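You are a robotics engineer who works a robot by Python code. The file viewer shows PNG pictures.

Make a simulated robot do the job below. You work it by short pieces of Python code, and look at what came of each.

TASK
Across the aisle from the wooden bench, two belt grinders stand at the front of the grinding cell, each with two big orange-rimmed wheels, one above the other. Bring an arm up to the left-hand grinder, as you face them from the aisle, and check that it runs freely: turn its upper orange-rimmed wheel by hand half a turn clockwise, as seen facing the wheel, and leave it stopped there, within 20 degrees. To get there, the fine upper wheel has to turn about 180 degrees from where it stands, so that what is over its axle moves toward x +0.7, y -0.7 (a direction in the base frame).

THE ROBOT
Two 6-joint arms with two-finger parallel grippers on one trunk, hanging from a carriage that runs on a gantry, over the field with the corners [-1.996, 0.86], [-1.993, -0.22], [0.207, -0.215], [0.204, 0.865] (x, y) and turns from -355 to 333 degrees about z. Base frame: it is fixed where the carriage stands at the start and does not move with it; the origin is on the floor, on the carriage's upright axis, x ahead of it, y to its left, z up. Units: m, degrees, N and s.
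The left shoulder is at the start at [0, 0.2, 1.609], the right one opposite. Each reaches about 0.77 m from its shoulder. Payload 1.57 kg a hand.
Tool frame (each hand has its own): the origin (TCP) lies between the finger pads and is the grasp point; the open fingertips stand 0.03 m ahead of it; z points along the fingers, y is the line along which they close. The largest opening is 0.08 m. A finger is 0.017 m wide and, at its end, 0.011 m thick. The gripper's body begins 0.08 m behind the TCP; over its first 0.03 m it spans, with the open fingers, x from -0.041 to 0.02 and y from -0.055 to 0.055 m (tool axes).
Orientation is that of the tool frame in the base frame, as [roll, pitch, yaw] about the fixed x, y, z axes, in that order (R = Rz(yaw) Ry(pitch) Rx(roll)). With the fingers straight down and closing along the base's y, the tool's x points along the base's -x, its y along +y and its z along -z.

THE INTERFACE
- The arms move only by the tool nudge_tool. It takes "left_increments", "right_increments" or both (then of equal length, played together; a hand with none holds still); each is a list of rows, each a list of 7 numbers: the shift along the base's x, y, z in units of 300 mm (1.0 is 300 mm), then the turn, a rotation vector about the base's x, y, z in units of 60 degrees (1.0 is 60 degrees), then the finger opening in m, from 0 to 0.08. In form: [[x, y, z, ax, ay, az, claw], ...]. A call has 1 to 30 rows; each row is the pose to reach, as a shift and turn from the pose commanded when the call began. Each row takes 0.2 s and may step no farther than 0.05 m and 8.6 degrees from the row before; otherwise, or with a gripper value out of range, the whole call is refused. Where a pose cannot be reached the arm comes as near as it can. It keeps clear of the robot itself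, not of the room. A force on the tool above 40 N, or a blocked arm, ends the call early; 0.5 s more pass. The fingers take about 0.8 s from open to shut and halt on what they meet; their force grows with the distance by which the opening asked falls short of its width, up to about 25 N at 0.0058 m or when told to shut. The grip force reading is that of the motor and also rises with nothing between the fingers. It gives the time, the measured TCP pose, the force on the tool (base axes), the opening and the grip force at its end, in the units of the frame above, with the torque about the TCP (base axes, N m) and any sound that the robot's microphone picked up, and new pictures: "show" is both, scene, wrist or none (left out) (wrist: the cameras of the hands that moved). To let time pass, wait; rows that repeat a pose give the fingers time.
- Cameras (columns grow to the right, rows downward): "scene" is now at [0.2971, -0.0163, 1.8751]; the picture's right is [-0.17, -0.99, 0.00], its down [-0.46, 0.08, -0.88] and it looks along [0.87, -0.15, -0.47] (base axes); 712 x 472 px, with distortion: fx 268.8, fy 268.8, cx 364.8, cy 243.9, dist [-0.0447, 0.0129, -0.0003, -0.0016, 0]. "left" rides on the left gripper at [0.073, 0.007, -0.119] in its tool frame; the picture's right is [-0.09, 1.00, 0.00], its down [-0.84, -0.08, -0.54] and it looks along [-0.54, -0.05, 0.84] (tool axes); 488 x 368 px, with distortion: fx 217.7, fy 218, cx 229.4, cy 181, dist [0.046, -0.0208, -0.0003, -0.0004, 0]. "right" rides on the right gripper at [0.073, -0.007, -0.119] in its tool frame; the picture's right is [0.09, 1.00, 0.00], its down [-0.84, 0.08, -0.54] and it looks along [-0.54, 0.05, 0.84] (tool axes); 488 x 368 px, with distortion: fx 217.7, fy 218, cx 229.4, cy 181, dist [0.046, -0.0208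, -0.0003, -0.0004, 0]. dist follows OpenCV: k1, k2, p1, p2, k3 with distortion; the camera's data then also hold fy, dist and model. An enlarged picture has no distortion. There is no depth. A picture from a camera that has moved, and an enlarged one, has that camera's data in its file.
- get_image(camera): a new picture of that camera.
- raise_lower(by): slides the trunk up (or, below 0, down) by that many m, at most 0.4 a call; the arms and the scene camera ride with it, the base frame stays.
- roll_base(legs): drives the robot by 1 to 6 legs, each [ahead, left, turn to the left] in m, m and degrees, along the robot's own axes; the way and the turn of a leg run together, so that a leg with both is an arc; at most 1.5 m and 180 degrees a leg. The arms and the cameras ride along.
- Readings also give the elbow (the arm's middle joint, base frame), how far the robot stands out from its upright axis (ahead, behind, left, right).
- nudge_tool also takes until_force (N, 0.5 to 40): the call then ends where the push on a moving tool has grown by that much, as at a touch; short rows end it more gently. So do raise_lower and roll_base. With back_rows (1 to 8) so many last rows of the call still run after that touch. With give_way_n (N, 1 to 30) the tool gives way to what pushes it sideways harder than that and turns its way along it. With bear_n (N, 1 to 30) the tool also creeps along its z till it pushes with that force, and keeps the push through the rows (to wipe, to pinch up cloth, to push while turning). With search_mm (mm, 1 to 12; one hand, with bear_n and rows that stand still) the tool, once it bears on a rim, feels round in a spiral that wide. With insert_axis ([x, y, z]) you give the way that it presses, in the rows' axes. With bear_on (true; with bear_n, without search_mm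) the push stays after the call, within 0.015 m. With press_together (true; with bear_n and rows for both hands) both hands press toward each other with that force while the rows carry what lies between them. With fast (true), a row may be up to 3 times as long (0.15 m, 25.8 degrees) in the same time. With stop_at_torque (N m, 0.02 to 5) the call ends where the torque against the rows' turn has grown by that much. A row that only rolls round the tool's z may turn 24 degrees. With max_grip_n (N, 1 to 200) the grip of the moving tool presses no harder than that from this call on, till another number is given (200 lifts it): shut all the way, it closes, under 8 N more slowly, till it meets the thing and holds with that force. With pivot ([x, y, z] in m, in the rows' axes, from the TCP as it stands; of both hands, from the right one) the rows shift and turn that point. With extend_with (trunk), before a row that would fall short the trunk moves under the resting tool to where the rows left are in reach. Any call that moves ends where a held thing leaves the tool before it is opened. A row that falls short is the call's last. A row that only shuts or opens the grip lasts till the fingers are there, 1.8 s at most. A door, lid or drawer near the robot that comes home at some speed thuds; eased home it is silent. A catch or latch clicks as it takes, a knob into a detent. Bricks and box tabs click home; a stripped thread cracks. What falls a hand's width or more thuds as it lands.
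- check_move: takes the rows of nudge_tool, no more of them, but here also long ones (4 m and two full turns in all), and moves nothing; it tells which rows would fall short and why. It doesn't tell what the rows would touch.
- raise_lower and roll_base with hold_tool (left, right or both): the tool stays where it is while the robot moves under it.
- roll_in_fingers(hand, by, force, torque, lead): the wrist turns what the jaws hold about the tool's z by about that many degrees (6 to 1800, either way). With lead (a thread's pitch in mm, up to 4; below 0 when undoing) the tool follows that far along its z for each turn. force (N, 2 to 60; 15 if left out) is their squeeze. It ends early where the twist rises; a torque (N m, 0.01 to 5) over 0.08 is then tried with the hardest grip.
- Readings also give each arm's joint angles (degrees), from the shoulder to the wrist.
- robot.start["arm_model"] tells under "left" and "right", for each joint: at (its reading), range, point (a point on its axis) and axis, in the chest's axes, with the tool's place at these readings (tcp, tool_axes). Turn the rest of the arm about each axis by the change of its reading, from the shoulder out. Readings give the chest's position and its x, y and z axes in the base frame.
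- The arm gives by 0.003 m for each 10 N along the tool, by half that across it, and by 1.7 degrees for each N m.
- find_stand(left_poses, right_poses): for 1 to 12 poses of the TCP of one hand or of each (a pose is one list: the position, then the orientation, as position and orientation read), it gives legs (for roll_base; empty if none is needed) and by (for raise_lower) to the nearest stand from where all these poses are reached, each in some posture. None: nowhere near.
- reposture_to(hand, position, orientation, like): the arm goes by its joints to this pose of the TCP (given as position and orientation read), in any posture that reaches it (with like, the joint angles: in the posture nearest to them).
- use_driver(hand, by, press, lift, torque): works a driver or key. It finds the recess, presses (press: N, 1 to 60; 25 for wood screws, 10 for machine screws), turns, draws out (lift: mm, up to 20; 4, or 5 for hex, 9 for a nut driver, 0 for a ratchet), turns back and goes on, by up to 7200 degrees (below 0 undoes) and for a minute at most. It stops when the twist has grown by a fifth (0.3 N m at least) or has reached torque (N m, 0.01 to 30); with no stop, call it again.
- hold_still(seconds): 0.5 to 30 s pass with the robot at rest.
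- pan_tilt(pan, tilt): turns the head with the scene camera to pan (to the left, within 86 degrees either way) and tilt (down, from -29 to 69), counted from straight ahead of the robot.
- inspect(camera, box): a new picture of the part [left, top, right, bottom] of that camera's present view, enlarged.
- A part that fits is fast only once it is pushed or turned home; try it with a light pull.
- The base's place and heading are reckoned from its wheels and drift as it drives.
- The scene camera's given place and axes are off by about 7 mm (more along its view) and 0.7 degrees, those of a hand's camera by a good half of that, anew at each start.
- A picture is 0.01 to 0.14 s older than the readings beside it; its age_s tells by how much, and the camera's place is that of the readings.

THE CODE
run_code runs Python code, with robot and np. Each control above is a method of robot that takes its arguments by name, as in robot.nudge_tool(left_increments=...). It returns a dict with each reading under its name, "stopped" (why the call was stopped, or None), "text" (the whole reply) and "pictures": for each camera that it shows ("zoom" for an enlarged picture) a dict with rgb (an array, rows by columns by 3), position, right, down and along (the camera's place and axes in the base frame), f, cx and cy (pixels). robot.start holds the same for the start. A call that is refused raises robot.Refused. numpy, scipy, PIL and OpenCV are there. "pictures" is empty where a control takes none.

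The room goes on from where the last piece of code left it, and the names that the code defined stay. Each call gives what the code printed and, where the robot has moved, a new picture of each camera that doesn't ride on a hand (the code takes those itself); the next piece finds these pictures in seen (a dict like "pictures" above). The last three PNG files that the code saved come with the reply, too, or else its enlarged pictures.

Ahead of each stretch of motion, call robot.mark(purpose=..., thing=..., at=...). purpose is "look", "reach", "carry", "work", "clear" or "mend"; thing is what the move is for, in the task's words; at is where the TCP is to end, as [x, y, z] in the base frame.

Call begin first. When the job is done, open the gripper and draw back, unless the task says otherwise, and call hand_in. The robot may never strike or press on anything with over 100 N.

Request:
begin()

```text
The code runs in /workdir/runs/start0.
time: 0.0
left_position: [0.376, 0.1295, 0.9998]
left_orientation: [-179.9, 0.0, 180.0]
left_ft_force: [0.7, -0.1, -0.2]
left_wrist_torque: [0.0, 0.01, -0.02]
left_finger_gap: 0.0802
left_gripper_force: 0.2
left_joint angles: [-10.6, 37.0, 0.0, 18.0, 0.0, -55.0, 10.6]
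left_elbow: [0.2064, 0.1597, 1.3847]
right_position: [0.3758, -0.1281, 1.0008]
right_orientation: [180.0, -0.1, -179.9]
right_ft_force: [-0.4, -0.8, 0.6]
right_wrist_torque: [0.02, -0.03, 0.05]
right_finger_gap: 0.0801
right_gripper_force: 0.1
right_joint angles: [-10.7, 37.0, 0.0, 18.0, 0.0, -55.0, 10.7]
right_elbow: [0.2022, -0.1613, 1.3865]
trunk travel left (down, up): [-0.608, 0.028]
robot x, y, heading: [-0.0002, -0.002, 0.1]
stands out: [0.42, 0.094, 0.273, 0.273]
chest position: [-0.0003, -0.0007, 1.6088]
chest axes: [[1.0, 0.0, 0.0], [0.0, 1.0, 0.0], [0.0, 0.0, 1.0]]
head pan, tilt: [-9.5, 27.9]
at 0 s; pictures: scene
```

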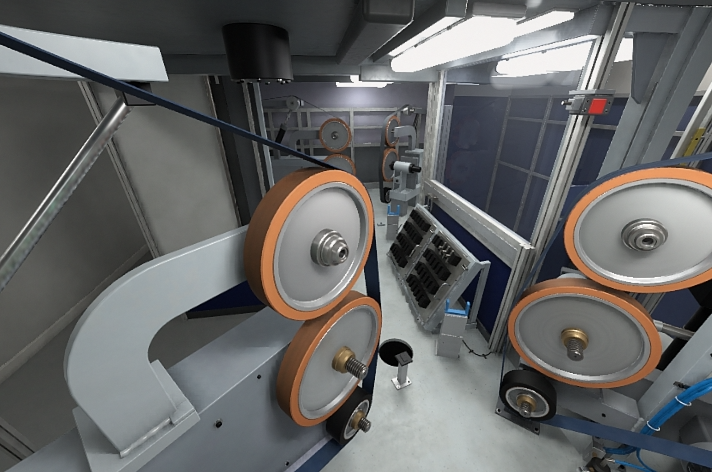

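```python
import json
s=robot.start
for k,v in s.items():
    if k not in('pictures',): print(k, v)
p=s['pictures']
for k,v in p.items():
    print(k,{a:b for a,b in v.items() if a!='rgb'})
r=robot.inspect(camera='scene',box=[220,140,420,340])
print(r['text'])
z1=r['pictures']['zoom']
print({a:b for a,b in z1.items() if a!='rgb'}, z1['rgb'].shape)
```

```text
stopped None
text time: 0.0
left_position: [0.376, 0.1295, 0.9998]
left_orientation: [-179.9, 0.0, 180.0]
left_ft_force: [0.7, -0.1, -0.2]
left_wrist_torque: [0.0, 0.01, -0.02]
left_finger_gap: 0.0802
left_gripper_force: 0.2
left_joint angles: [-10.6, 37.0, 0.0, 18.0, 0.0, -55.0, 10.6]
left_elbow: [0.2064, 0.1597, 1.3847]
right_position: [0.3758, -0.1281, 1.0008]
right_orientation: [180.0, -0.1, -179.9]
right_ft_force: [-0.4, -0.8, 0.6]
right_wrist_torque: [0.02, -0.03, 0.05]
right_finger_gap: 0.0801
right_gripper_force: 0.1
right_joint angles: [-10.7, 37.0, 0.0, 18.0, 0.0, -55.0, 10.7]
right_elbow: [0.2022, -0.1613, 1.3865]
trunk travel left (down, up): [-0.608, 0.028]
robot x, y, heading: [-0.0002, -0.002, 0.1]
stands out: [0.42, 0.094, 0.273, 0.273]
chest position: [-0.0003, -0.0007, 1.6088]
chest axes: [[1.0, 0.0, 0.0], [0.0, 1.0, 0.0], [0.0, 0.0, 1.0]]
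head pan, tilt: [-9.5, 27.9]
time 0.0
left_position [0.376, 0.1295, 0.9998]
left_orientation [-179.9, 0.0, 180.0]
left_ft_force [0.7, -0.1, -0.2]
left_wrist_torque [0.0, 0.01, -0.02]
left_finger_gap 0.0802
left_gripper_force 0.2
left_joint angles [-10.6, 37.0, 0.0, 18.0, 0.0, -55.0, 10.6]
left_elbow [0.2064, 0.1597, 1.3847]
right_position [0.3758, -0.1281, 1.0008]
right_orientation [180.0, -0.1, -179.9]
right_ft_force [-0.4, -0.8, 0.6]
right_wrist_torque [0.02, -0.03, 0.05]
right_finger_gap 0.0801
right_gripper_force 0.1
right_joint angles [-10.7, 37.0, 0.0, 18.0, 0.0, -55.0, 10.7]
right_elbow [0.2022, -0.1613, 1.3865]
trunk travel left (down, up) [-0.608, 0.028]
robot x, y, heading [-0.0002, -0.002, 0.1]
stands out [0.42, 0.094, 0.273, 0.273]
chest position [-0.0003, -0.0007, 1.6088]
chest axes [[1.0, 0.0, 0.0], [0.0, 1.0, 0.0], [0.0, 0.0, 1.0]]
head pan, tilt [-9.5, 27.9]
arm_model {'left': {'at': [-10.59, 37.01, 0.0, 17.97, 0.0, -55.0, 10.59], 'range': [[-107.0, 107.0], [-66.0, 124.0], [0.0, 0.0], [2.0, 147.0], [-164.0, 164.0], [-55.0, 115.0], [-172.0, 172.0]], 'point': [[0.0, 0.1996, 0.0952], [0.0, 0.1996, 0.0], [0.0538, 0.1895, -0.0725], [0.2055, 0.1612, -0.2217], [0.2472, 0.1534, -0.2923], [0.3759, 0.1293, -0.384], [0.3759, 0.1293, -0.454]], 'axis': [[0.0, 0.0, 1.0], [-0.1837, -0.983, 0.0], [0.0, 0.0, 0.0], [-0.1837, -0.983, 0.0], [-0.805, 0.1505, 0.5738], [-0.1838, -0.983, -0.0001], [0.0003, -0.0001, 1.0]], 'slides': [False, False, False, False, False, False, False], 'tcp': [0.3758, 0.1293, -0.609], 'tool_axes': [[-1.0, 0.0001, 0.0003], [0.0001, 1.0, 0.0001], [-0.0003, 0.0001, -1.0]]}, 'right': {'at': [-10.71, 37.04, 0.0, 17.96, 0.0, -55.0, 10.71], 'range': [[-107.0, 107.0], [-66.0, 124.0], [0.0, 0.0], [2.0, 147.0], [-164.0, 164.0], [-55.0, 115.0], [-172.0, 172.0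]], 'point': [[0.0, -0.1996, 0.0952], [0.0, -0.1996, 0.0], [0.0538, -0.1894, -0.0725], [0.2055, -0.1607, -0.2216], [0.2472, -0.1528, -0.2921], [0.3759, -0.1285, -0.3838], [0.3759, -0.1285, -0.4538]], 'axis': [[0.0, 0.0, -1.0], [0.1858, -0.9826, 0.0], [0.0, 0.0, 0.0], [0.1858, -0.9826, 0.0], [0.8049, 0.1522, -0.5735], [0.1858, -0.9826, 0.0001], [0.0001, 0.0, -1.0]], 'slides': [False, False, False, False, False, False, False], 'tcp': [0.3759, -0.1285, -0.6088], 'tool_axes': [[-1.0, 0.0, -0.0001], [0.0, 1.0, 0.0], [0.0001, 0.0, -1.0]]}}
scene {'position': array([ 0.2971, -0.0163,  1.8751]), 'right': array([-0.1659, -0.9861,  0.    ]), 'down': array([-0.4607,  0.0775, -0.8842]), 'along': array([ 0.8719, -0.1467, -0.4672]), 'f': 268.8, 'cx': 364.8, 'cy': 243.9, 'fy': 268.8, 'dist': array([-0.0447,  0.0129, -0.0003, -0.0016,  0.    ]), 'model': 'radial', 'age_s': 0.063}
right {'position': array([ 0.3031, -0.1345,  1.1187]), 'right': array([-9.220e-02,  9.957e-01, -4.000e-04]), 'down': array([0.8373, 0.0777, 0.5412]), 'along': array([ 0.5389,  0.0495, -0.8408]), 'f': 217.7, 'cx': 229.4, 'cy': 181.0, 'fy': 218.0, 'dist': array([ 0.046 , -0.0208, -0.0003, -0.0004,  0.    ]), 'model': 'radial', 'age_s': 0.066}
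left {'position': array([0.3019, 0.1358, 1.1178]), 'right': array([ 9.110e-02,  9.958e-01, -8.000e-04]), 'down': array([ 0.837 , -0.0761,  0.5418]), 'along': array([ 0.5395, -0.05  , -0.8405]), 'f': 217.7, 'cx': 229.4, 'cy': 181.0, 'fy': 218.0, 'dist': array([ 0.046 , -0.0208, -0.0003, -0.0004,  0.    ]), 'model': 'radial', 'age_s': 0.072}
2.34 times; it has an f, cx and cy of its own
{'position': array([ 0.2971, -0.0163,  1.8751]), 'right': array([-0.1659, -0.9861,  0.    ]), 'down': array([-0.4607,  0.0775, -0.8842]), 'along': array([ 0.8719, -0.1467, -0.4672]), 'f': 628.3, 'cx': 462.4, 'cy': 246.4, 'age_s': 0.063} (475, 712, 3)
at 0 s; pictures: 002_zoom.png
```

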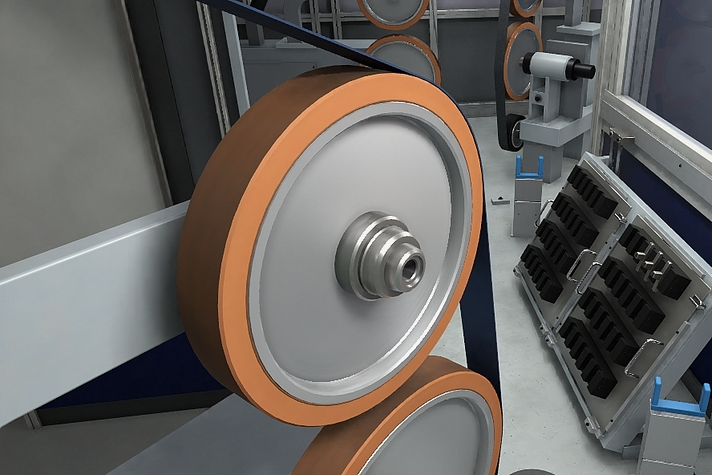

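```python
from PIL import Image
import cv2
def save(p,name,scale=1):
    im=Image.fromarray(p['rgb'] if isinstance(p,dict) else p)
    if scale!=1: im=im.resize((int(im.width*scale),int(im.height*scale)),Image.LANCZOS)
    im.save(name)
L0=robot.get_image(camera='left')['pictures']['left']
R0=robot.get_image(camera='right')['pictures']['right']
S0=robot.get_image(camera='scene')['pictures']['scene']
save(L0,'l0.png',1.5);save(R0,'r0.png',1.5);save(S0,'s0.png',2)
```

```text
at 0 s; pictures: l0.png, r0.png, s0.png
```

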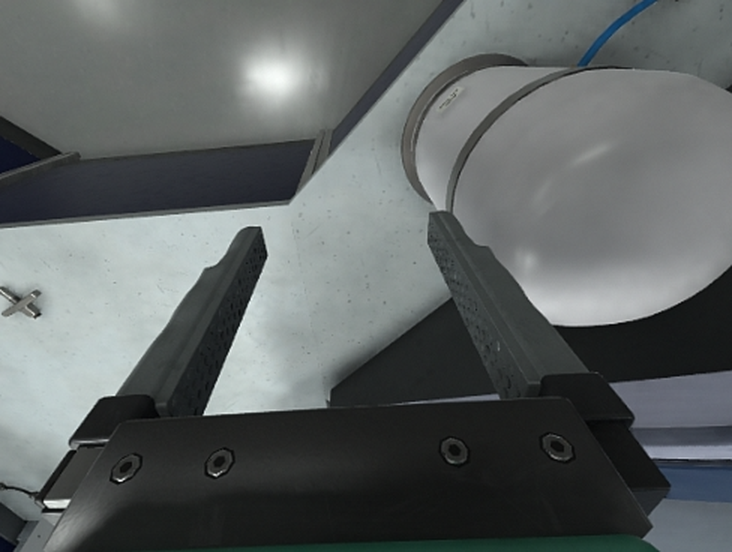

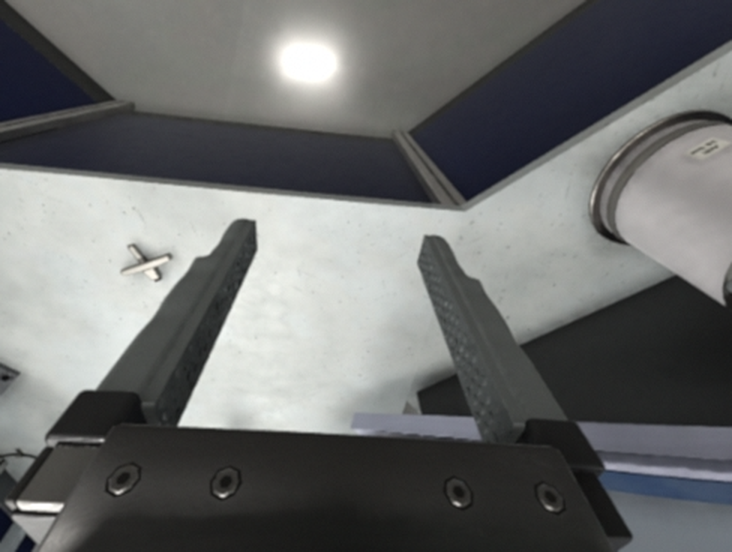

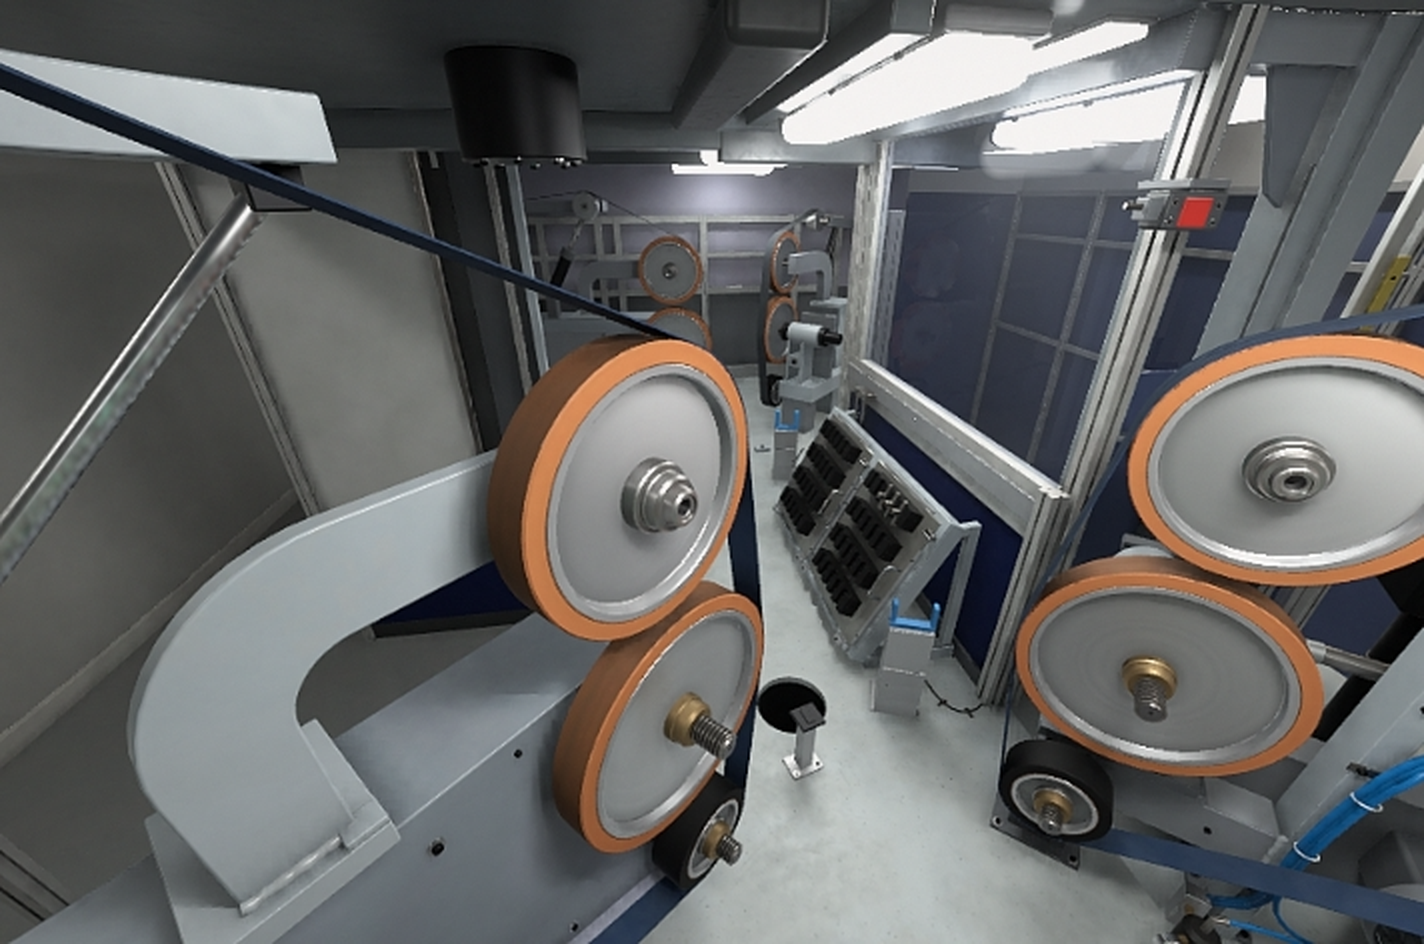

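```python
zh=robot.inspect(camera='scene',box=[285,215,375,280])['pictures']['zoom']
zt=robot.inspect(camera='scene',box=[240,160,385,255])['pictures']['zoom']
zb=robot.inspect(camera='scene',box=[240,235,385,330])['pictures']['zoom']
for z in (zh,zt,zb): print({a:b for a,b in z.items() if a in('f','cx','cy')}, z['rgb'].shape)
save(zh,'zh.png',1.5);save(zt,'zt.png',1.5);save(zb,'zb.png',1.5)
```

```text
{'f': 1955.4, 'cx': 609.8, 'cy': 210.9} (475, 712, 3)
{'f': 1307.7, 'cx': 613.0, 'cy': 416.3} (475, 712, 3)
{'f': 1307.0, 'cx': 613.1, 'cy': 47.2} (475, 712, 3)
at 0 s; pictures: zh.png, zt.png, zb.png
```

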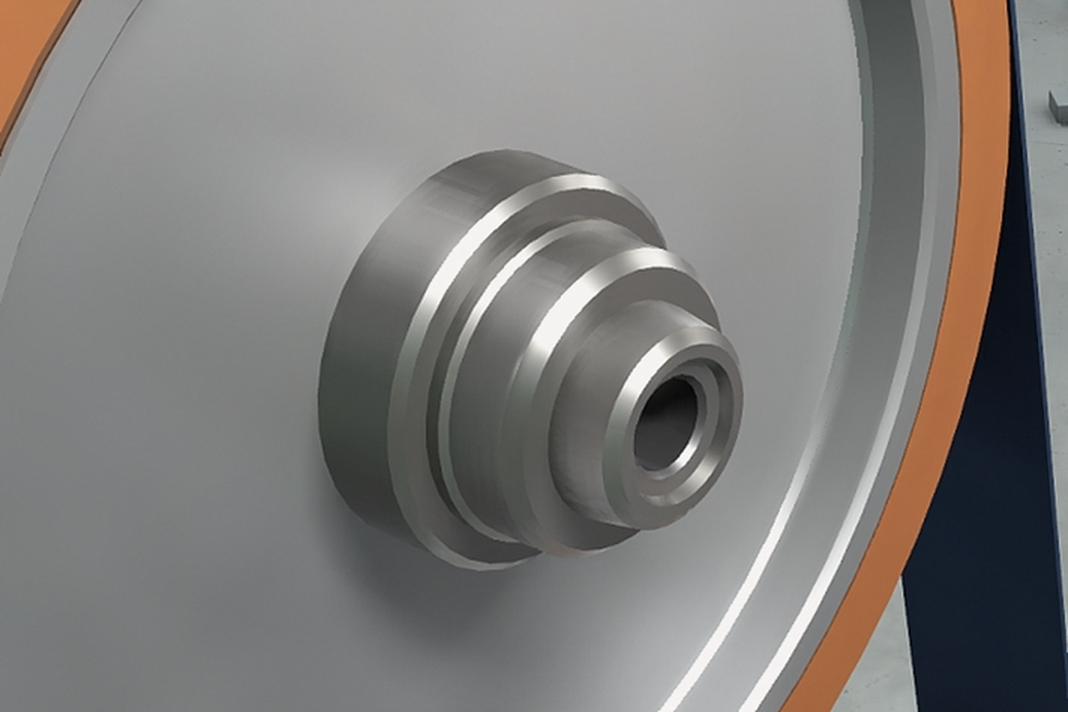

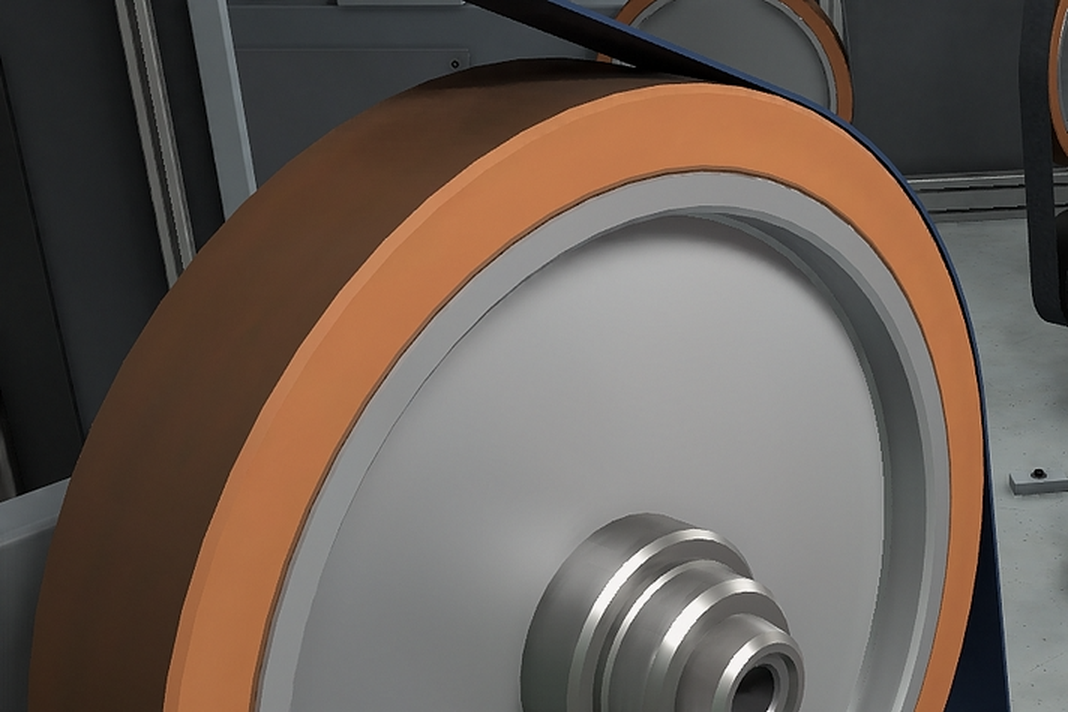

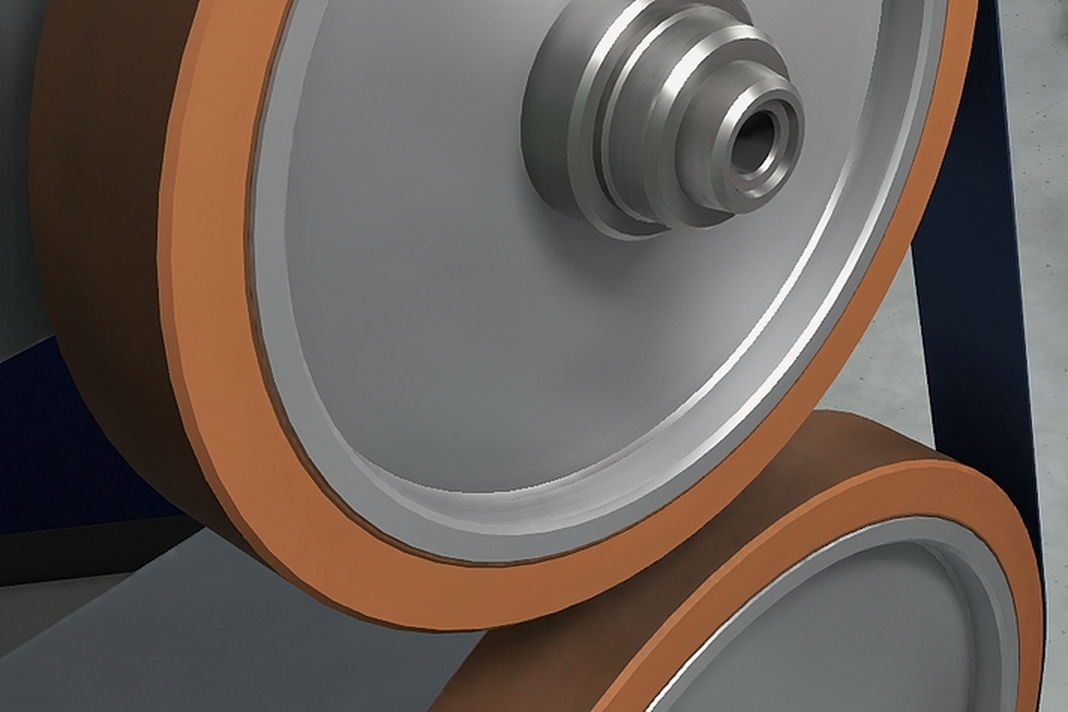

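```python
from scipy.optimize import least_squares
from scipy.spatial.transform import Rotation as Rot
from scipy import ndimage as ndi
def axes(p):
    M=np.array([p['right'],p['down'],p['along']],float)
    u,_,vt=np.linalg.svd(M); return u@vt
def ray(p,uv):
    uv=np.atleast_2d(np.array(uv,float))
    K=np.array([[p['f'],0,p['cx']],[0,p.get('fy',p['f']),p['cy']],[0,0,1]])
    d=np.array(p.get('dist',np.zeros(5)),float)
    n=cv2.undistortPointsIter(uv.reshape(-1,1,2),K,d,None,None,(3,50,1e-9)).reshape(-1,2)
    v=np.c_[n,np.ones(len(n))]@axes(p)
    return v/np.linalg.norm(v,axis=1,keepdims=True)
def proj(p,X):
    X=np.atleast_2d(np.array(X,float))
    c=(X-np.array(p['position']))@axes(p).T
    x=c[:,0]/c[:,2];y=c[:,1]/c[:,2]
    k1,k2,p1,p2,k3=p.get('dist',np.zeros(5))
    r2=x*x+y*y;g=1+k1*r2+k2*r2**2+k3*r2**3
    xd=x*g+2*p1*x*y+p2*(r2+2*x*x);yd=y*g+p1*(r2+2*y*y)+2*p2*x*y
    return np.c_[p['f']*xd+p['cx'],p.get('fy',p['f'])*yd+p['cy']]
zA=robot.inspect(camera='scene',box=[190,160,440,326])['pictures']['zoom']
def orange(p):
    a=p['rgb'].astype(float)
    return (a[...,0]-a[...,2])/(a.sum(2)+30)
def inner_edge(p,c,rmin,rmax,n=180,th=0.12):
    o=orange(p);pts=[]
    for a in np.linspace(0,2*np.pi,n,endpoint=False):
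        rr=np.arange(rmin,rmax,0.25)
        u=c[0]+rr*np.cos(a);v=c[1]+rr*np.sin(a)
        s=ndi.map_coordinates(o,[v,u],order=1,cval=0)
        i=np.argmax(s>th)
        if s[i]>th: pts.append((u[i],v[i]))
    return np.array(pts)
print(zA['rgb'].shape,zA['f'])
eA=inner_edge(zA,(385,240),60,260)
def basis(yaw,pitch=0):
    n=np.array([np.cos(yaw)*np.cos(pitch),np.sin(yaw)*np.cos(pitch),np.sin(pitch)]) # outward normal
    e1=np.cross([0,0,1],n);e1/=np.linalg.norm(e1) # viewer's right
    e2=np.cross(n,e1)
    return n,e1,e2
def circ_res(p,pts,C,n,R):
    d=ray(p,pts);o=np.array(p['position'])
    t=((C-o)@n)/(d@n)
    X=o+d*t[:,None]
    return np.linalg.norm(X-C,axis=1)-R
f=lambda q:circ_res(zA,eA,q[:3],basis(q[3],q[4])[0],0.17)
sol=least_squares(f,[0.93,0,1.54,np.radians(-135),0],loss='soft_l1',f_scale=0.0005)
print(sol.x[:3],np.degrees(sol.x[3:]),np.std(sol.fun))
im=zA['rgb'].copy()
for u,v in eA: cv2.circle(im,(int(round(u)),int(round(v))),1,(0,255,0),-1)
save(im,'e.png',1.5)
```

```text
(475, 712, 3) 754.4
[ 0.90837912 -0.02753825  1.541312  ] [-1.36563498e+02  2.71905375e-02] 0.00021303646947674372
at 0 s; pictures: e.png
```

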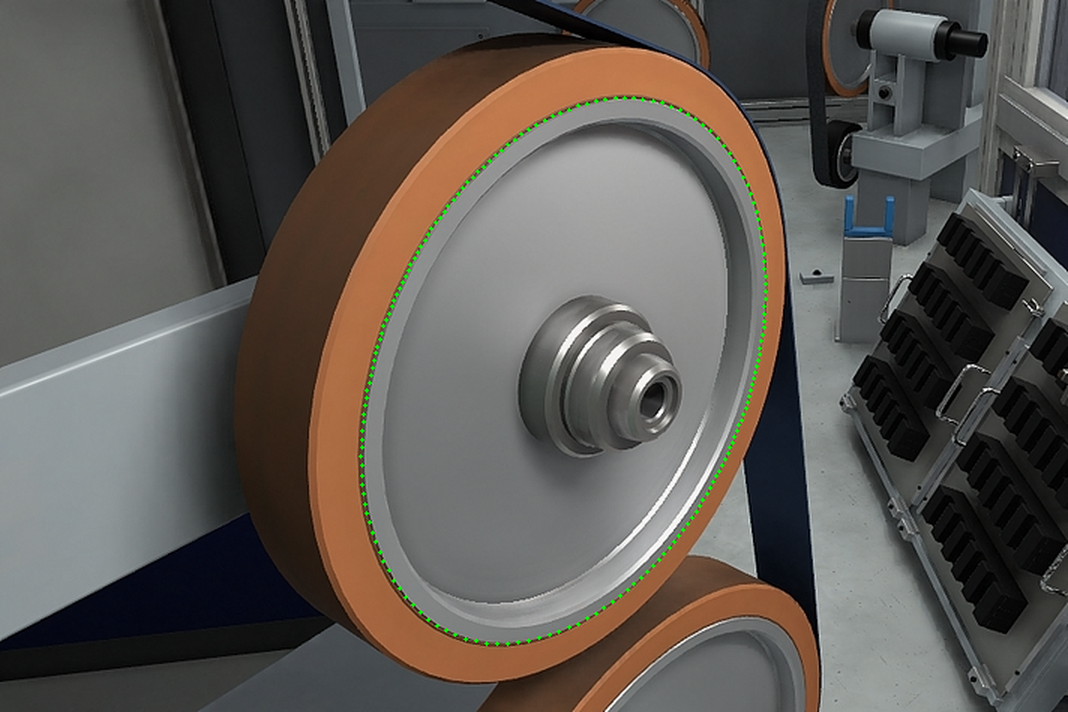

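```python
C0=sol.x[:3].copy();yaw0=sol.x[3]
b1=robot.inspect(camera='scene',box=[260,380,400,472])['pictures']['zoom']
b2=robot.inspect(camera='right',box=[220,180,488,368])['pictures']['zoom']
b3=robot.inspect(camera='left',box=[300,220,488,368])['pictures']['zoom']
```

```text
at 0 s; pictures: 010_zoom.png, 011_zoom.png, 012_zoom.png
```

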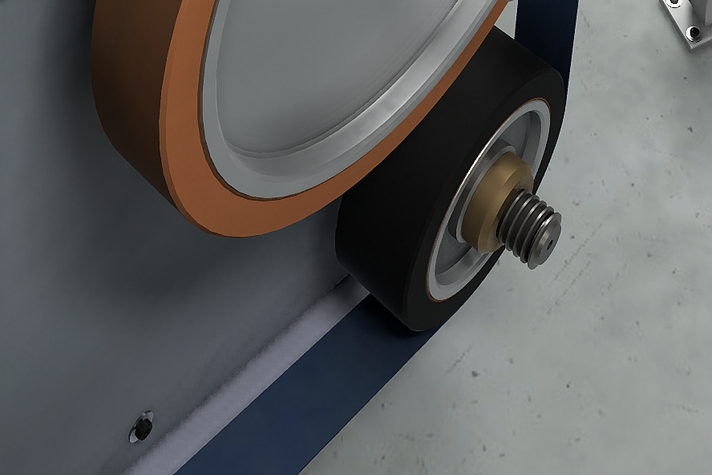

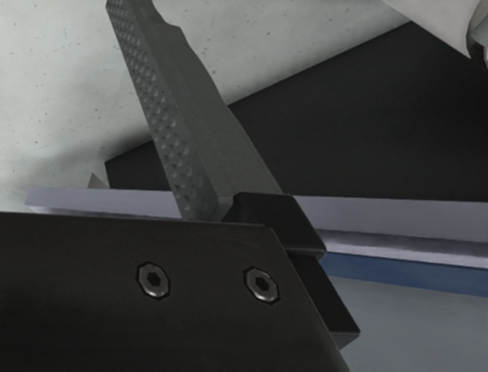

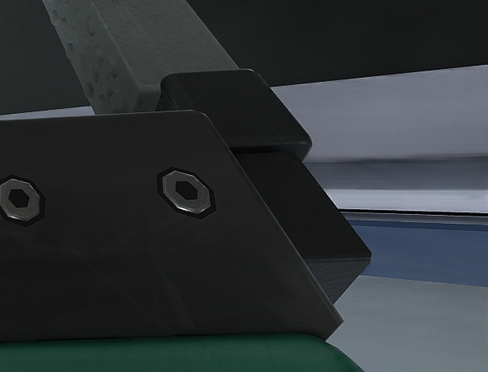

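```python
def plane(p,a,b):
    d=ray(p,[a,b]);m=np.cross(d[0],d[1]);return m/np.linalg.norm(m),np.array(p['position'])
def hit(p,uv,m,o):
    d=ray(p,uv);q=np.array(p['position']);t=((o-q)@m)/(d@m);return q+d*t[:,None]
n,e1,e2=basis(yaw0);cam0=np.array(S0['position'])
for nm,sc,rr,ll in [('front',[(440,328),(300,473)],[(328,252),(487,269)],[(345,221),(487,226)]),('back',[(371,293),(175,474)],[(330,276),(487,295)],[(365,275),(487,287)])]:
    m,o=plane(b1,*sc)
    for p,uv in((b2,rr),(b3,ll)):
        X=hit(p,uv,m,o);print(nm,X.round(3),((X-C0)@n).round(3),((X-cam0)@n/((C0-cam0)@n)).round(3))
# profile in the assumed scale
def ring(C,n,e1,e2,h,R,k=120):
    a=np.linspace(0,2*np.pi,k);return C+h*n+R*(np.cos(a)[:,None]*e1+np.sin(a)[:,None]*e2)
def fit_hr(p,pts,C,h0=0,R0=0.05):
    s=least_squares(lambda q:circ_res(p,pts,C+q[0]*n,n,q[1]),[h0,R0]);return s.x.round(4),np.std(s.fun).round(5)
P=lambda l:(np.array(l,float)+0.5)/1.5-0.5
print('tip face',fit_hr(zh,P([(622,440),(636,390),(665,357),(700,343),(730,358),(742,400),(730,455),(700,495),(665,508),(632,488)]),C0,0.05,0.02))
print('small cyl base',fit_hr(zh,P([(550,430),(560,378),(590,330),(625,305),(655,300),(560,488),(590,518)]),C0,0.04,0.02))
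print('mid cyl base',fit_hr(zh,P([(450,430),(465,350),(505,280),(560,235),(600,222),(465,500),(500,535)]),C0,0.02,0.03))
print('big cyl front',fit_hr(zh,P([(388,430),(400,350),(450,250),(510,192),(570,174),(405,520),(450,565)]),C0,0.02,0.03))
print('big cyl base',fit_hr(zh,P([(318,400),(330,320),(380,225),(440,170),(500,150),(335,480),(370,523)]),C0,0.0,0.03))
print('tread front',fit_hr(zA,P([(308,450),(318,360),(360,250),(430,145),(520,75),(600,47),(325,590),(380,657)]),C0,0.0,0.2))
print('tread back',fit_hr(zA,P([(235,400),(245,310),(290,205),(360,115),(440,57),(500,37),(250,510),(290,580)]),C0,-0.07,0.2))
```

```text
front [[0.607 0.142 0.954]
 [0.553 0.198 0.989]] [0.102 0.103] [0.765 0.763]
front [[0.483 0.272 1.032]
 [0.465 0.291 1.043]] [0.103 0.103] [0.764 0.764]
back [[0.651 0.169 0.951]
 [0.593 0.231 0.987]] [0.052 0.051] [0.881 0.882]
back [[0.528 0.299 1.028]
 [0.51  0.318 1.04 ]] [0.051 0.052] [0.882 0.882]
tip face (array([0.0468, 0.0206]), np.float64(0.00112))
small cyl base (array([0.0298, 0.0261]), np.float64(0.00061))
mid cyl base (array([0.0114, 0.0385]), np.float64(0.00045))
big cyl front (array([0.0026, 0.0489]), np.float64(0.00034))
big cyl base (array([-0.0204,  0.0481]), np.float64(0.00014))
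tread front (array([-0.0004,  0.1998]), np.float64(0.00127))
tread back (array([-0.0692,  0.1956]), np.float64(0.00049))
at 0 s; pictures: none, as the robot has not moved
```

```python
SC=0.763
C=cam0+SC*(C0-cam0);RIN=0.17*SC
print(C,RIN)
am=robot.start['arm_model']['right']
AT=np.array(am['at']);PT=np.array(am['point']);AX=np.array(am['axis']);RG=np.array(am['range'])
J=[0,1,3,4,5,6]
def fk(q,full=False):
    R=np.eye(3);t=np.zeros(3);pts=[]
    for i in range(7):
        pts.append(R@PT[i]+t)
        if i==2: continue
        a=AX[i]/np.linalg.norm(AX[i]);Ri=Rot.from_rotvec(a*np.radians(q[i]-AT[i])).as_matrix()
        t=t+R@(PT[i]-Ri@PT[i]);R=R@Ri
    p=R@np.array(am['tcp'])+t;M=R@np.array(am['tool_axes']).T
    return (p,M,np.array(pts)) if full else (p,M)
def ik(p,M,q0,bounded=False):
    def f(x):
        q=np.zeros(7);q[J]=x;pp,MM=fk(q)
        return np.r_[(pp-p)*5,Rot.from_matrix(MM@M.T).as_rotvec()]
    x0=np.array(q0,float)[J]
    if bounded: s=least_squares(f,np.clip(x0,RG[J,0]+.01,RG[J,1]-.01),bounds=(RG[J,0],RG[J,1]))
    else: s=least_squares(f,x0,method='lm')
    q=np.zeros(7);q[J]=s.x;return q,np.linalg.norm(s.fun)
def Rz(a): return Rot.from_euler('z',a,degrees=True).as_matrix()
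def clock(a): a=np.radians(a);return np.sin(a)*e1+np.cos(a)*e2   # clockwise from the top
def tool(a,off):
    z=-n;x=clock(a+off);return np.c_[x,np.cross(z,x),z]
print(n,e1,e2)
def path_q(base,a0,r,off,q0,zc=1.609):
    out=[];q=q0
    for a in np.linspace(a0,a0+180,7):
        p=C+r*clock(a)+0.03*n;Rb=Rz(base[2])
        q,e=ik(Rb.T@(p-[base[0],base[1],zc]),Rb.T@tool(a,off),q);out.append(np.r_[q[J],e*100])
    return np.array(out)
np.set_printoptions(suppress=True,linewidth=150)
for base in [(0.12,-0.1,0),(0.15,-0.2,0),(0.1,-0.2,20),(0.1,-0.2,40),(0.2,-0.2,10)]:
    print(base);print(path_q(base,110,0.138,160,[-20,50,0,70,-30,-45,0]).round(0))
```

```text
[ 0.76350597 -0.02487478  1.62041976] 0.12971000000000002
[-0.72613679 -0.68755026  0.        ] [ 0.68755026 -0.72613679  0.        ] [0. 0. 1.]
(0.12, -0.1, 0)
[[ -1.  80.  14.  85. -42.   7.   3.]
 [ -4.  85. -11. 109. -42.   5.   0.]
 [-10.  90. -33. 129. -46.  10.   0.]
 [-17.  96. -49. 144. -49.  25.   0.]
 [-25. 106. -61. 154. -48.  48.   0.]
 [-28. 116. -66. 157. -42.  77.   0.]
 [-28. 125. -64. 150. -33. 116.   0.]]
(0.15, -0.2, 0)
[[-11.  69.  40.  63. -36.  32.   0.]
 [-15.  58.  50.  60. -33.  64.   0.]
 [-22.  48.  62.  48. -29. 106.   0.]
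 [-31.  44.  73.  27. -29. 156.   0.]
 [-38.  46.  80.  10. -36. 202.   0.]
 [-42.  52.  83.   2. -46. 238.   0.]
 [-41.  62.  82.   3. -54. 268.   0.]]
(0.1, -0.2, 20)
[[  9.  62.  55.  55. -42.  43.   0.]
 [  5.  52.  62.  53. -37.  73.   0.]
 [ -2.  44.  72.  43. -33. 113.   0.]
 [-10.  40.  81.  24. -34. 160.   0.]
 [-18.  42.  88.   8. -40. 204.   0.]
 [-22.  49.  91.   2. -50. 239.   0.]
 [-21.  59.  90.   3. -59. 269.   0.]]
(0.1, -0.2, 40)
[[ 32.  49.  85.  46. -54.  59.   0.]
 [ 28.  39.  90.  44. -48.  87.   0.]
 [ 20.  31.  97.  35. -43. 123.   0.]
 [ 10.  28. 104.  19. -44. 166.   0.]
 [  0.  32. 110.   5. -52. 207.   0.]
 [ -4.  41. 112.  -1. -63. 240.   0.]
 [ -3.  53. 111.   0. -74. 270.   0.]]
(0.2, -0.2, 10)
[[ -3.  49.  84.  40. -51.  62.   0.]
 [ -8.  40.  88.  38. -44.  91.   0.]
 [-16.  33.  93.  27. -39. 128.   0.]
 [-27.  31.  99.  11. -40. 172.   0.]
 [-35.  35. 102.  -2. -48. 212.   0.]
 [-40.  44. 104.  -7. -58. 244.   0.]
 [-39.  55. 103.  -6. -68. 272.   0.]]
at 0 s; pictures: none, as the robot has not moved
```

```python
for base in [(0.07,-0.19,20),(0.06,-0.19,25),(0.04,-0.19,25),(0.08,-0.19,20)]:
    print(base);print(path_q(base,110,0.138,20,[0,50,0,60,50,-45,-90]).round(0)[[0,2,4,6]])
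# lower wheel + spindle
zl=robot.inspect(camera='scene',box=[220,285,440,432])['pictures']['zoom']
print(zl['f'],zl['cx'],zl['cy'])
eL=inner_edge(zl,(372,232),75,220,th=0.2)
s2=least_squares(lambda q:circ_res(zl,eL,q[:3],n,RIN),C-[0,0,0.31],loss='cauchy',f_scale=0.0005)
d=s2.x-C;print('lower',s2.x,d@n,d@e1,d@e2,np.median(abs(s2.fun)))
def unwrap(p,C,n,h,r0,r1,na=1440,nr=60,h1=None):
    e1=np.cross([0,0,1],n);e1/=np.linalg.norm(e1);e2=np.cross(n,e1)
    a=np.radians(np.arange(na)*360/na);r=np.linspace(r0,r1,nr);hh=np.linspace(h,h if h1 is None else h1,nr)
    X=C+hh[:,None,None]*n+r[:,None,None]*(np.sin(a)[None,:,None]*e1+np.cos(a)[None,:,None]*e2)
    uv=proj(p,X.reshape(-1,3)).reshape(nr,na,2).astype(np.float32)
    return cv2.remap(p['rgb'].astype(np.float32),uv[...,0],uv[...,1],cv2.INTER_LINEAR)
def enh(u,s1=2,s2=30,g=2500):
    l=np.log(u.sum(2)+10);l=ndi.gaussian_filter(l,s1,mode=('nearest','wrap'))
    l=l-ndi.gaussian_filter1d(l,s2,axis=1,mode='wrap')
    return np.clip(128+g*l,0,255).astype(np.uint8)
u1=unwrap(zA,C,n,0,0.133,0.147);u2=unwrap(zA,C,n,-0.0156,0.045,0.11,nr=120);u3=unwrap(zA,C,n,-0.004,0.152,0.152,nr=80,h1=-0.048)
save(np.vstack([np.vstack([u.astype(np.uint8),np.dstack([enh(u)]*3)]) for u in (u1,u2,u3)]),'u.png')
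save(zl,'zl.png')
```

```text
(0.07, -0.19, 20)
[[  11.   73.   30.   71.  -37. -117.    0.]
 [   1.   49.   61.   53.  -31.  -39.    0.]
 [ -15.   45.   81.   15.  -37.   58.    0.]
 [ -18.   61.   84.    7.  -55.  126.    0.]]
(0.06, -0.19, 25)
[[  17.   69.   39.   66.  -39. -110.    0.]
 [   6.   47.   65.   51.  -32.  -36.    0.]
 [  -9.   43.   85.   14.  -39.   59.    0.]
 [ -13.   60.   87.    7.  -57.  126.    0.]]
(0.04, -0.19, 25)
[[  17.   80.   14.   83.  -34. -132.    3.]
 [   7.   52.   54.   59.  -30.  -45.    0.]
 [  -8.   46.   78.   18.  -36.   55.    0.]
 [ -11.   62.   81.    9.  -54.  125.    0.]]
(0.08, -0.19, 20)
[[  11.   68.   42.   64.  -39. -108.    0.]
 [   0.   47.   65.   49.  -32.  -35.    0.]
 [ -15.   44.   85.   13.  -39.   60.    0.]
 [ -19.   60.   87.    6.  -57.  127.    0.]]
838.8 467.0 -128.5
lower [ 0.6928671  -0.03842756  1.38076967] 0.06061169526145614 -0.03872659979120105 -0.23965008867515114 0.0002341245592960839
at 0 s; pictures: u.png, zl.png
```

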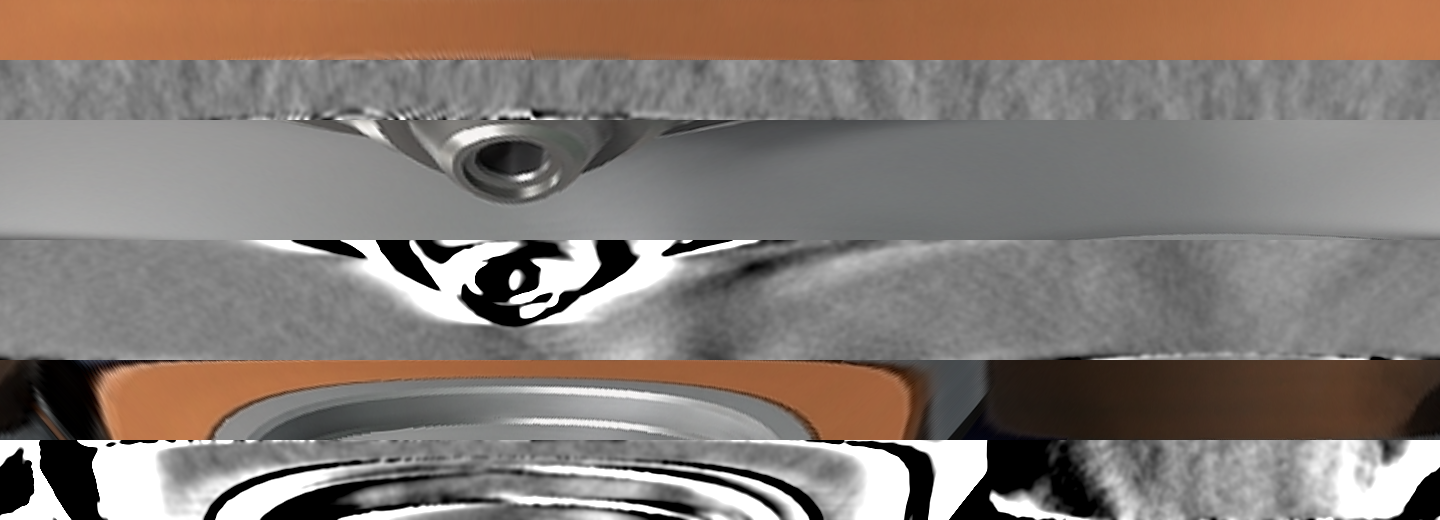

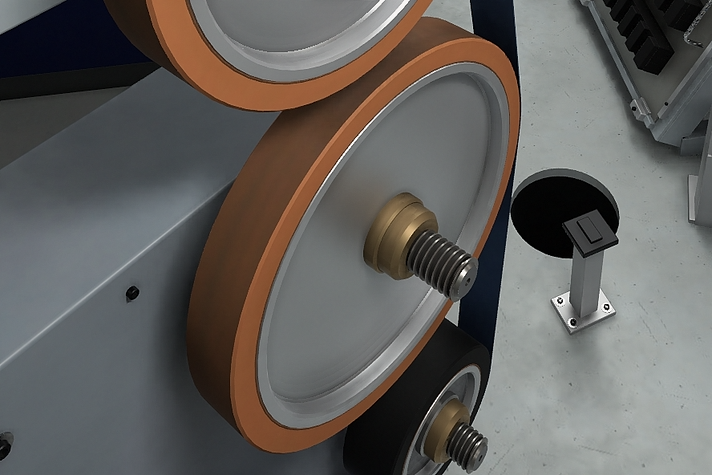

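```python
for base in [(0.085,-0.205,18),(0.08,-0.205,20),(0.09,-0.205,15),(0.1,-0.205,15)]:
  for a0 in (100,108):
    print(base,a0);print(path_q(base,a0,0.138,20,[0,50,0,60,50,-45,-90]).round(0)[[0,1,5,6]])
```

```text
(0.085, -0.205, 18) 100
[[   8.   74.   35.   65.  -37. -119.    0.]
 [   5.   62.   45.   64.  -34.  -89.    0.]
 [ -22.   50.   83.    5.  -43.   86.    0.]
 [ -23.   59.   83.    3.  -52.  118.    0.]]
(0.085, -0.205, 18) 108
[[   7.   71.   37.   65.  -36. -112.    0.]
 [   4.   59.   48.   62.  -33.  -80.    0.]
 [ -23.   52.   84.    4.  -45.   95.    0.]
 [ -22.   61.   82.    4.  -54.  126.    0.]]
(0.08, -0.205, 20) 100
[[  10.   73.   37.   63.  -38. -117.    0.]
 [   7.   61.   46.   63.  -35.  -88.    0.]
 [ -20.   49.   84.    5.  -43.   86.    0.]
 [ -21.   58.   84.    3.  -53.  118.    0.]]
(0.08, -0.205, 20) 108
[[   9.   70.   39.   64.  -37. -110.    0.]
 [   6.   58.   50.   61.  -34.  -79.    0.]
 [ -21.   51.   85.    4.  -46.   95.    0.]
 [ -20.   61.   83.    4.  -54.  126.    0.]]
(0.09, -0.205, 15) 100
[[   4.   77.   26.   70.  -35. -126.    0.]
 [   2.   64.   40.   67.  -33.  -94.    0.]
 [ -25.   51.   81.    5.  -42.   86.    0.]
 [ -26.   60.   81.    3.  -51.  118.    0.]]
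(0.09, -0.205, 15) 108
[[   4.   74.   29.   70.  -35. -118.    0.]
 [   0.   61.   44.   65.  -32.  -84.    0.]
 [ -26.   53.   81.    4.  -44.   95.    0.]
 [ -25.   62.   80.    4.  -52.  126.    0.]]
(0.1, -0.205, 15) 100
[[   4.   71.   39.   61.  -38. -115.    0.]
 [   1.   61.   48.   61.  -35.  -86.    0.]
 [ -26.   49.   84.    4.  -43.   87.    0.]
 [ -27.   58.   84.    2.  -52.  119.    0.]]
(0.1, -0.205, 15) 108
[[   4.   69.   41.   62.  -37. -108.    0.]
 [   0.   58.   51.   60.  -34.  -77.    0.]
 [ -27.   52.   84.    3.  -46.   96.    0.]
 [ -26.   61.   83.    3.  -54.  126.    0.]]
at 0 s; pictures: none, as the robot has not moved
```

```python
def avg_zoom(cam,box,k=4):
    ps=[robot.inspect(camera=cam,box=box)['pictures']['zoom'] for _ in range(k)]
    p=dict(ps[0]);p['rgb']=np.mean([q['rgb'].astype(np.float32) for q in ps],0);return p
refA=avg_zoom('scene',[190,160,440,326],4)
robot.mark(purpose='reach',thing="left-hand grinder's upper orange-rimmed wheel",at=list(map(float,C+0.138*clock(105)+0.03*n)))
r=robot.roll_base(legs=[[0.0524,-0.2147,18]])
print(r['text'])
S1=robot.get_image(camera='scene')['pictures']['scene']
im=cv2.resize(S1['rgb'],None,fx=2,fy=2,interpolation=cv2.INTER_CUBIC)
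for u,v in proj(S1,ring(C,n,e1,e2,0,RIN,60)): cv2.circle(im,(int(2*u+.5),int(2*v+.5)),1,(0,255,0),-1)
save(im,'s1.png')
```

```text
time: 1.8
left_position: [0.4007, 0.0393, 0.9988]
left_orientation: [179.9, 0.0, -161.7]
left_ft_force: [-0.5, 0.6, -0.7]
left_wrist_torque: [0.01, 0.0, 0.01]
left_finger_gap: 0.0802
left_gripper_force: 0.1
left_joint angles: [-10.6, 37.0, 0.0, 18.0, 0.0, -55.0, 10.6]
left_elbow: [0.2242, 0.0144, 1.3871]
right_position: [0.4803, -0.2038, 1.0005]
right_orientation: [-180.0, 0.0, -161.7]
right_ft_force: [-0.1, -0.5, 0.1]
right_wrist_torque: [0.0, 0.03, 0.02]
right_finger_gap: 0.0801
right_gripper_force: 0.0
right_joint angles: [-10.7, 37.1, 0.0, 18.0, 0.0, -55.0, 10.7]
right_elbow: [0.3297, -0.2905, 1.3836]
trunk travel left (down, up): [-0.608, 0.028]
robot x, y, heading: [0.0847, -0.2027, 18.6]
stands out: [0.42, 0.094, 0.273, 0.273]
chest position: [0.0849, -0.2025, 1.6086]
chest axes: [[0.9497, 0.3132, 0.0], [-0.3132, 0.9497, 0.0], [0.0, 0.0, 1.0]]
head pan, tilt: [-9.5, 27.9]
at 2 s; pictures: scene, s1.png
```

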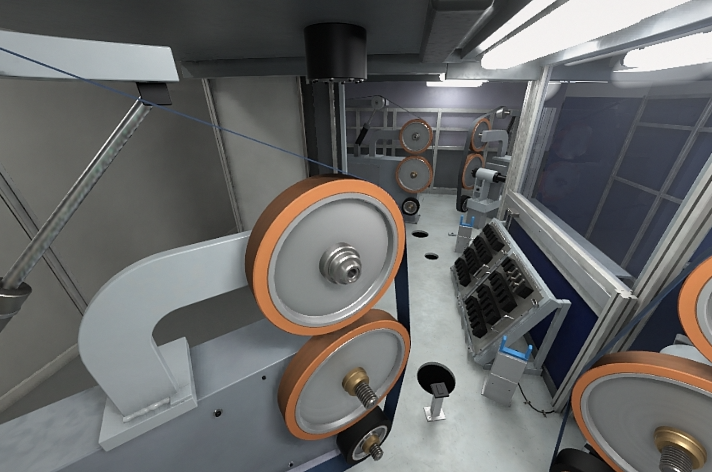

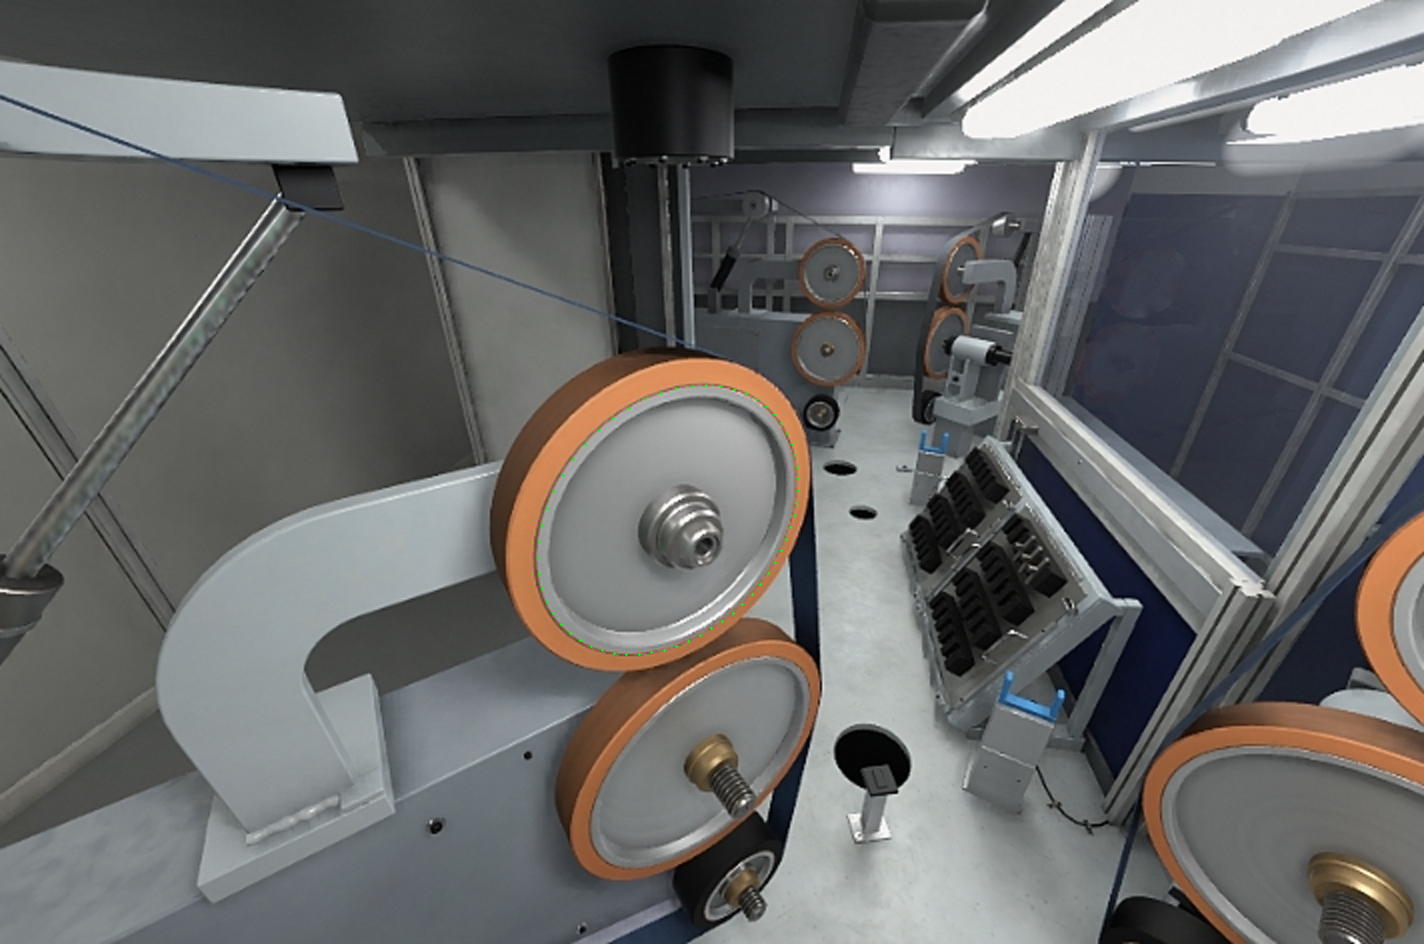

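```python
BOX=[195,165,465,345]
refB=avg_zoom('scene',BOX,6)
cB=proj(refB,C)[0]
eB=inner_edge(refB,cB,70,260)
sB=least_squares(lambda q:circ_res(refB,eB,q[:3],basis(q[3],q[4])[0],RIN),[*C,yaw0,0],loss='soft_l1',f_scale=0.0005)
print(sB.x[:3],np.degrees(sB.x[3:]),np.std(sB.fun),refB['position'])
sJ=least_squares(lambda q:np.r_[circ_res(refB,eB,q[:3],basis(q[3],q[4])[0],q[5]),circ_res(zA,eA,q[:3],basis(q[3],q[4])[0],q[5])],[*C,yaw0,0,RIN],loss='soft_l1',f_scale=0.0005)
print(sJ.x[:3],np.degrees(sJ.x[3:5]),sJ.x[5],np.std(sJ.fun))
CB=sB.x[:3];nB=basis(*sB.x[3:])[0]
def tex(p,C,n,s1=2.5,s2=30):
    u=unwrap(p,C,n,0,0.1335,0.1475,nr=28)
    ok=((u[...,0]-u[...,2])/(u.sum(2)+30)>0.2)
    ok=ndi.minimum_filter(ok,size=(7,17),mode=('nearest','wrap')).astype(float)
    l=np.log(u.sum(2)+10)
    g=lambda a,s:ndi.gaussian_filter(a,s,mode=('nearest','wrap'))
    a=g(l*ok,s1)/(g(ok,s1)+1e-6);b=g(l*ok,(s1,s2))/(g(ok,(s1,s2))+1e-6)
    return np.clip(a-b,-0.012,0.012)*ok,ok
def match(t0,t1,top=4):
    a,ma=t0;b,mb=t1
    X=lambda x,y:np.fft.irfft(np.conj(np.fft.rfft(x,axis=1))*np.fft.rfft(y,axis=1),axis=1).sum(0)
    c=X(a,b)/np.sqrt(np.maximum(X(a*a,mb)*X(ma,b*b),1e-12))
    pk=np.where(c==ndi.maximum_filter1d(c,21,mode='wrap'))[0];pk=pk[np.argsort(-c[pk])][:top]
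    return [(float(i*360/len(c)),round(float(c[i]),2)) for i in pk]
tA=tex(refA,C,n);tB=tex(refB,CB,nB)
print(match(tA,tB), match(tex(refA,C,n,2,12),tex(refB,CB,nB,2,12)))
show=lambda *ts:np.vstack([np.repeat(np.clip(128+9000*t[0],0,255).astype(np.uint8),2,0) for t in ts])
save(show(tA,tB),'t.png');save(refB['rgb'].astype(np.uint8),'refB.png',1.5)
```

```text
[ 0.76364697 -0.02258992  1.62008232] [-136.52171489   -0.03355153] 0.00011462353610312866 [ 0.3714 -0.1235  1.8751]
[ 0.754575   -0.0247412   1.62571672] [-136.68768751    0.03276125] 0.12677995235473152 0.0003656009309261081
[(0.25, 0.77), (52.75, 0.13), (275.25, 0.1), (59.75, 0.1)] [(0.0, 0.69), (256.5, 0.12), (103.75, 0.12), (343.0, 0.11)]
at 2 s; pictures: t.png, refB.png
```

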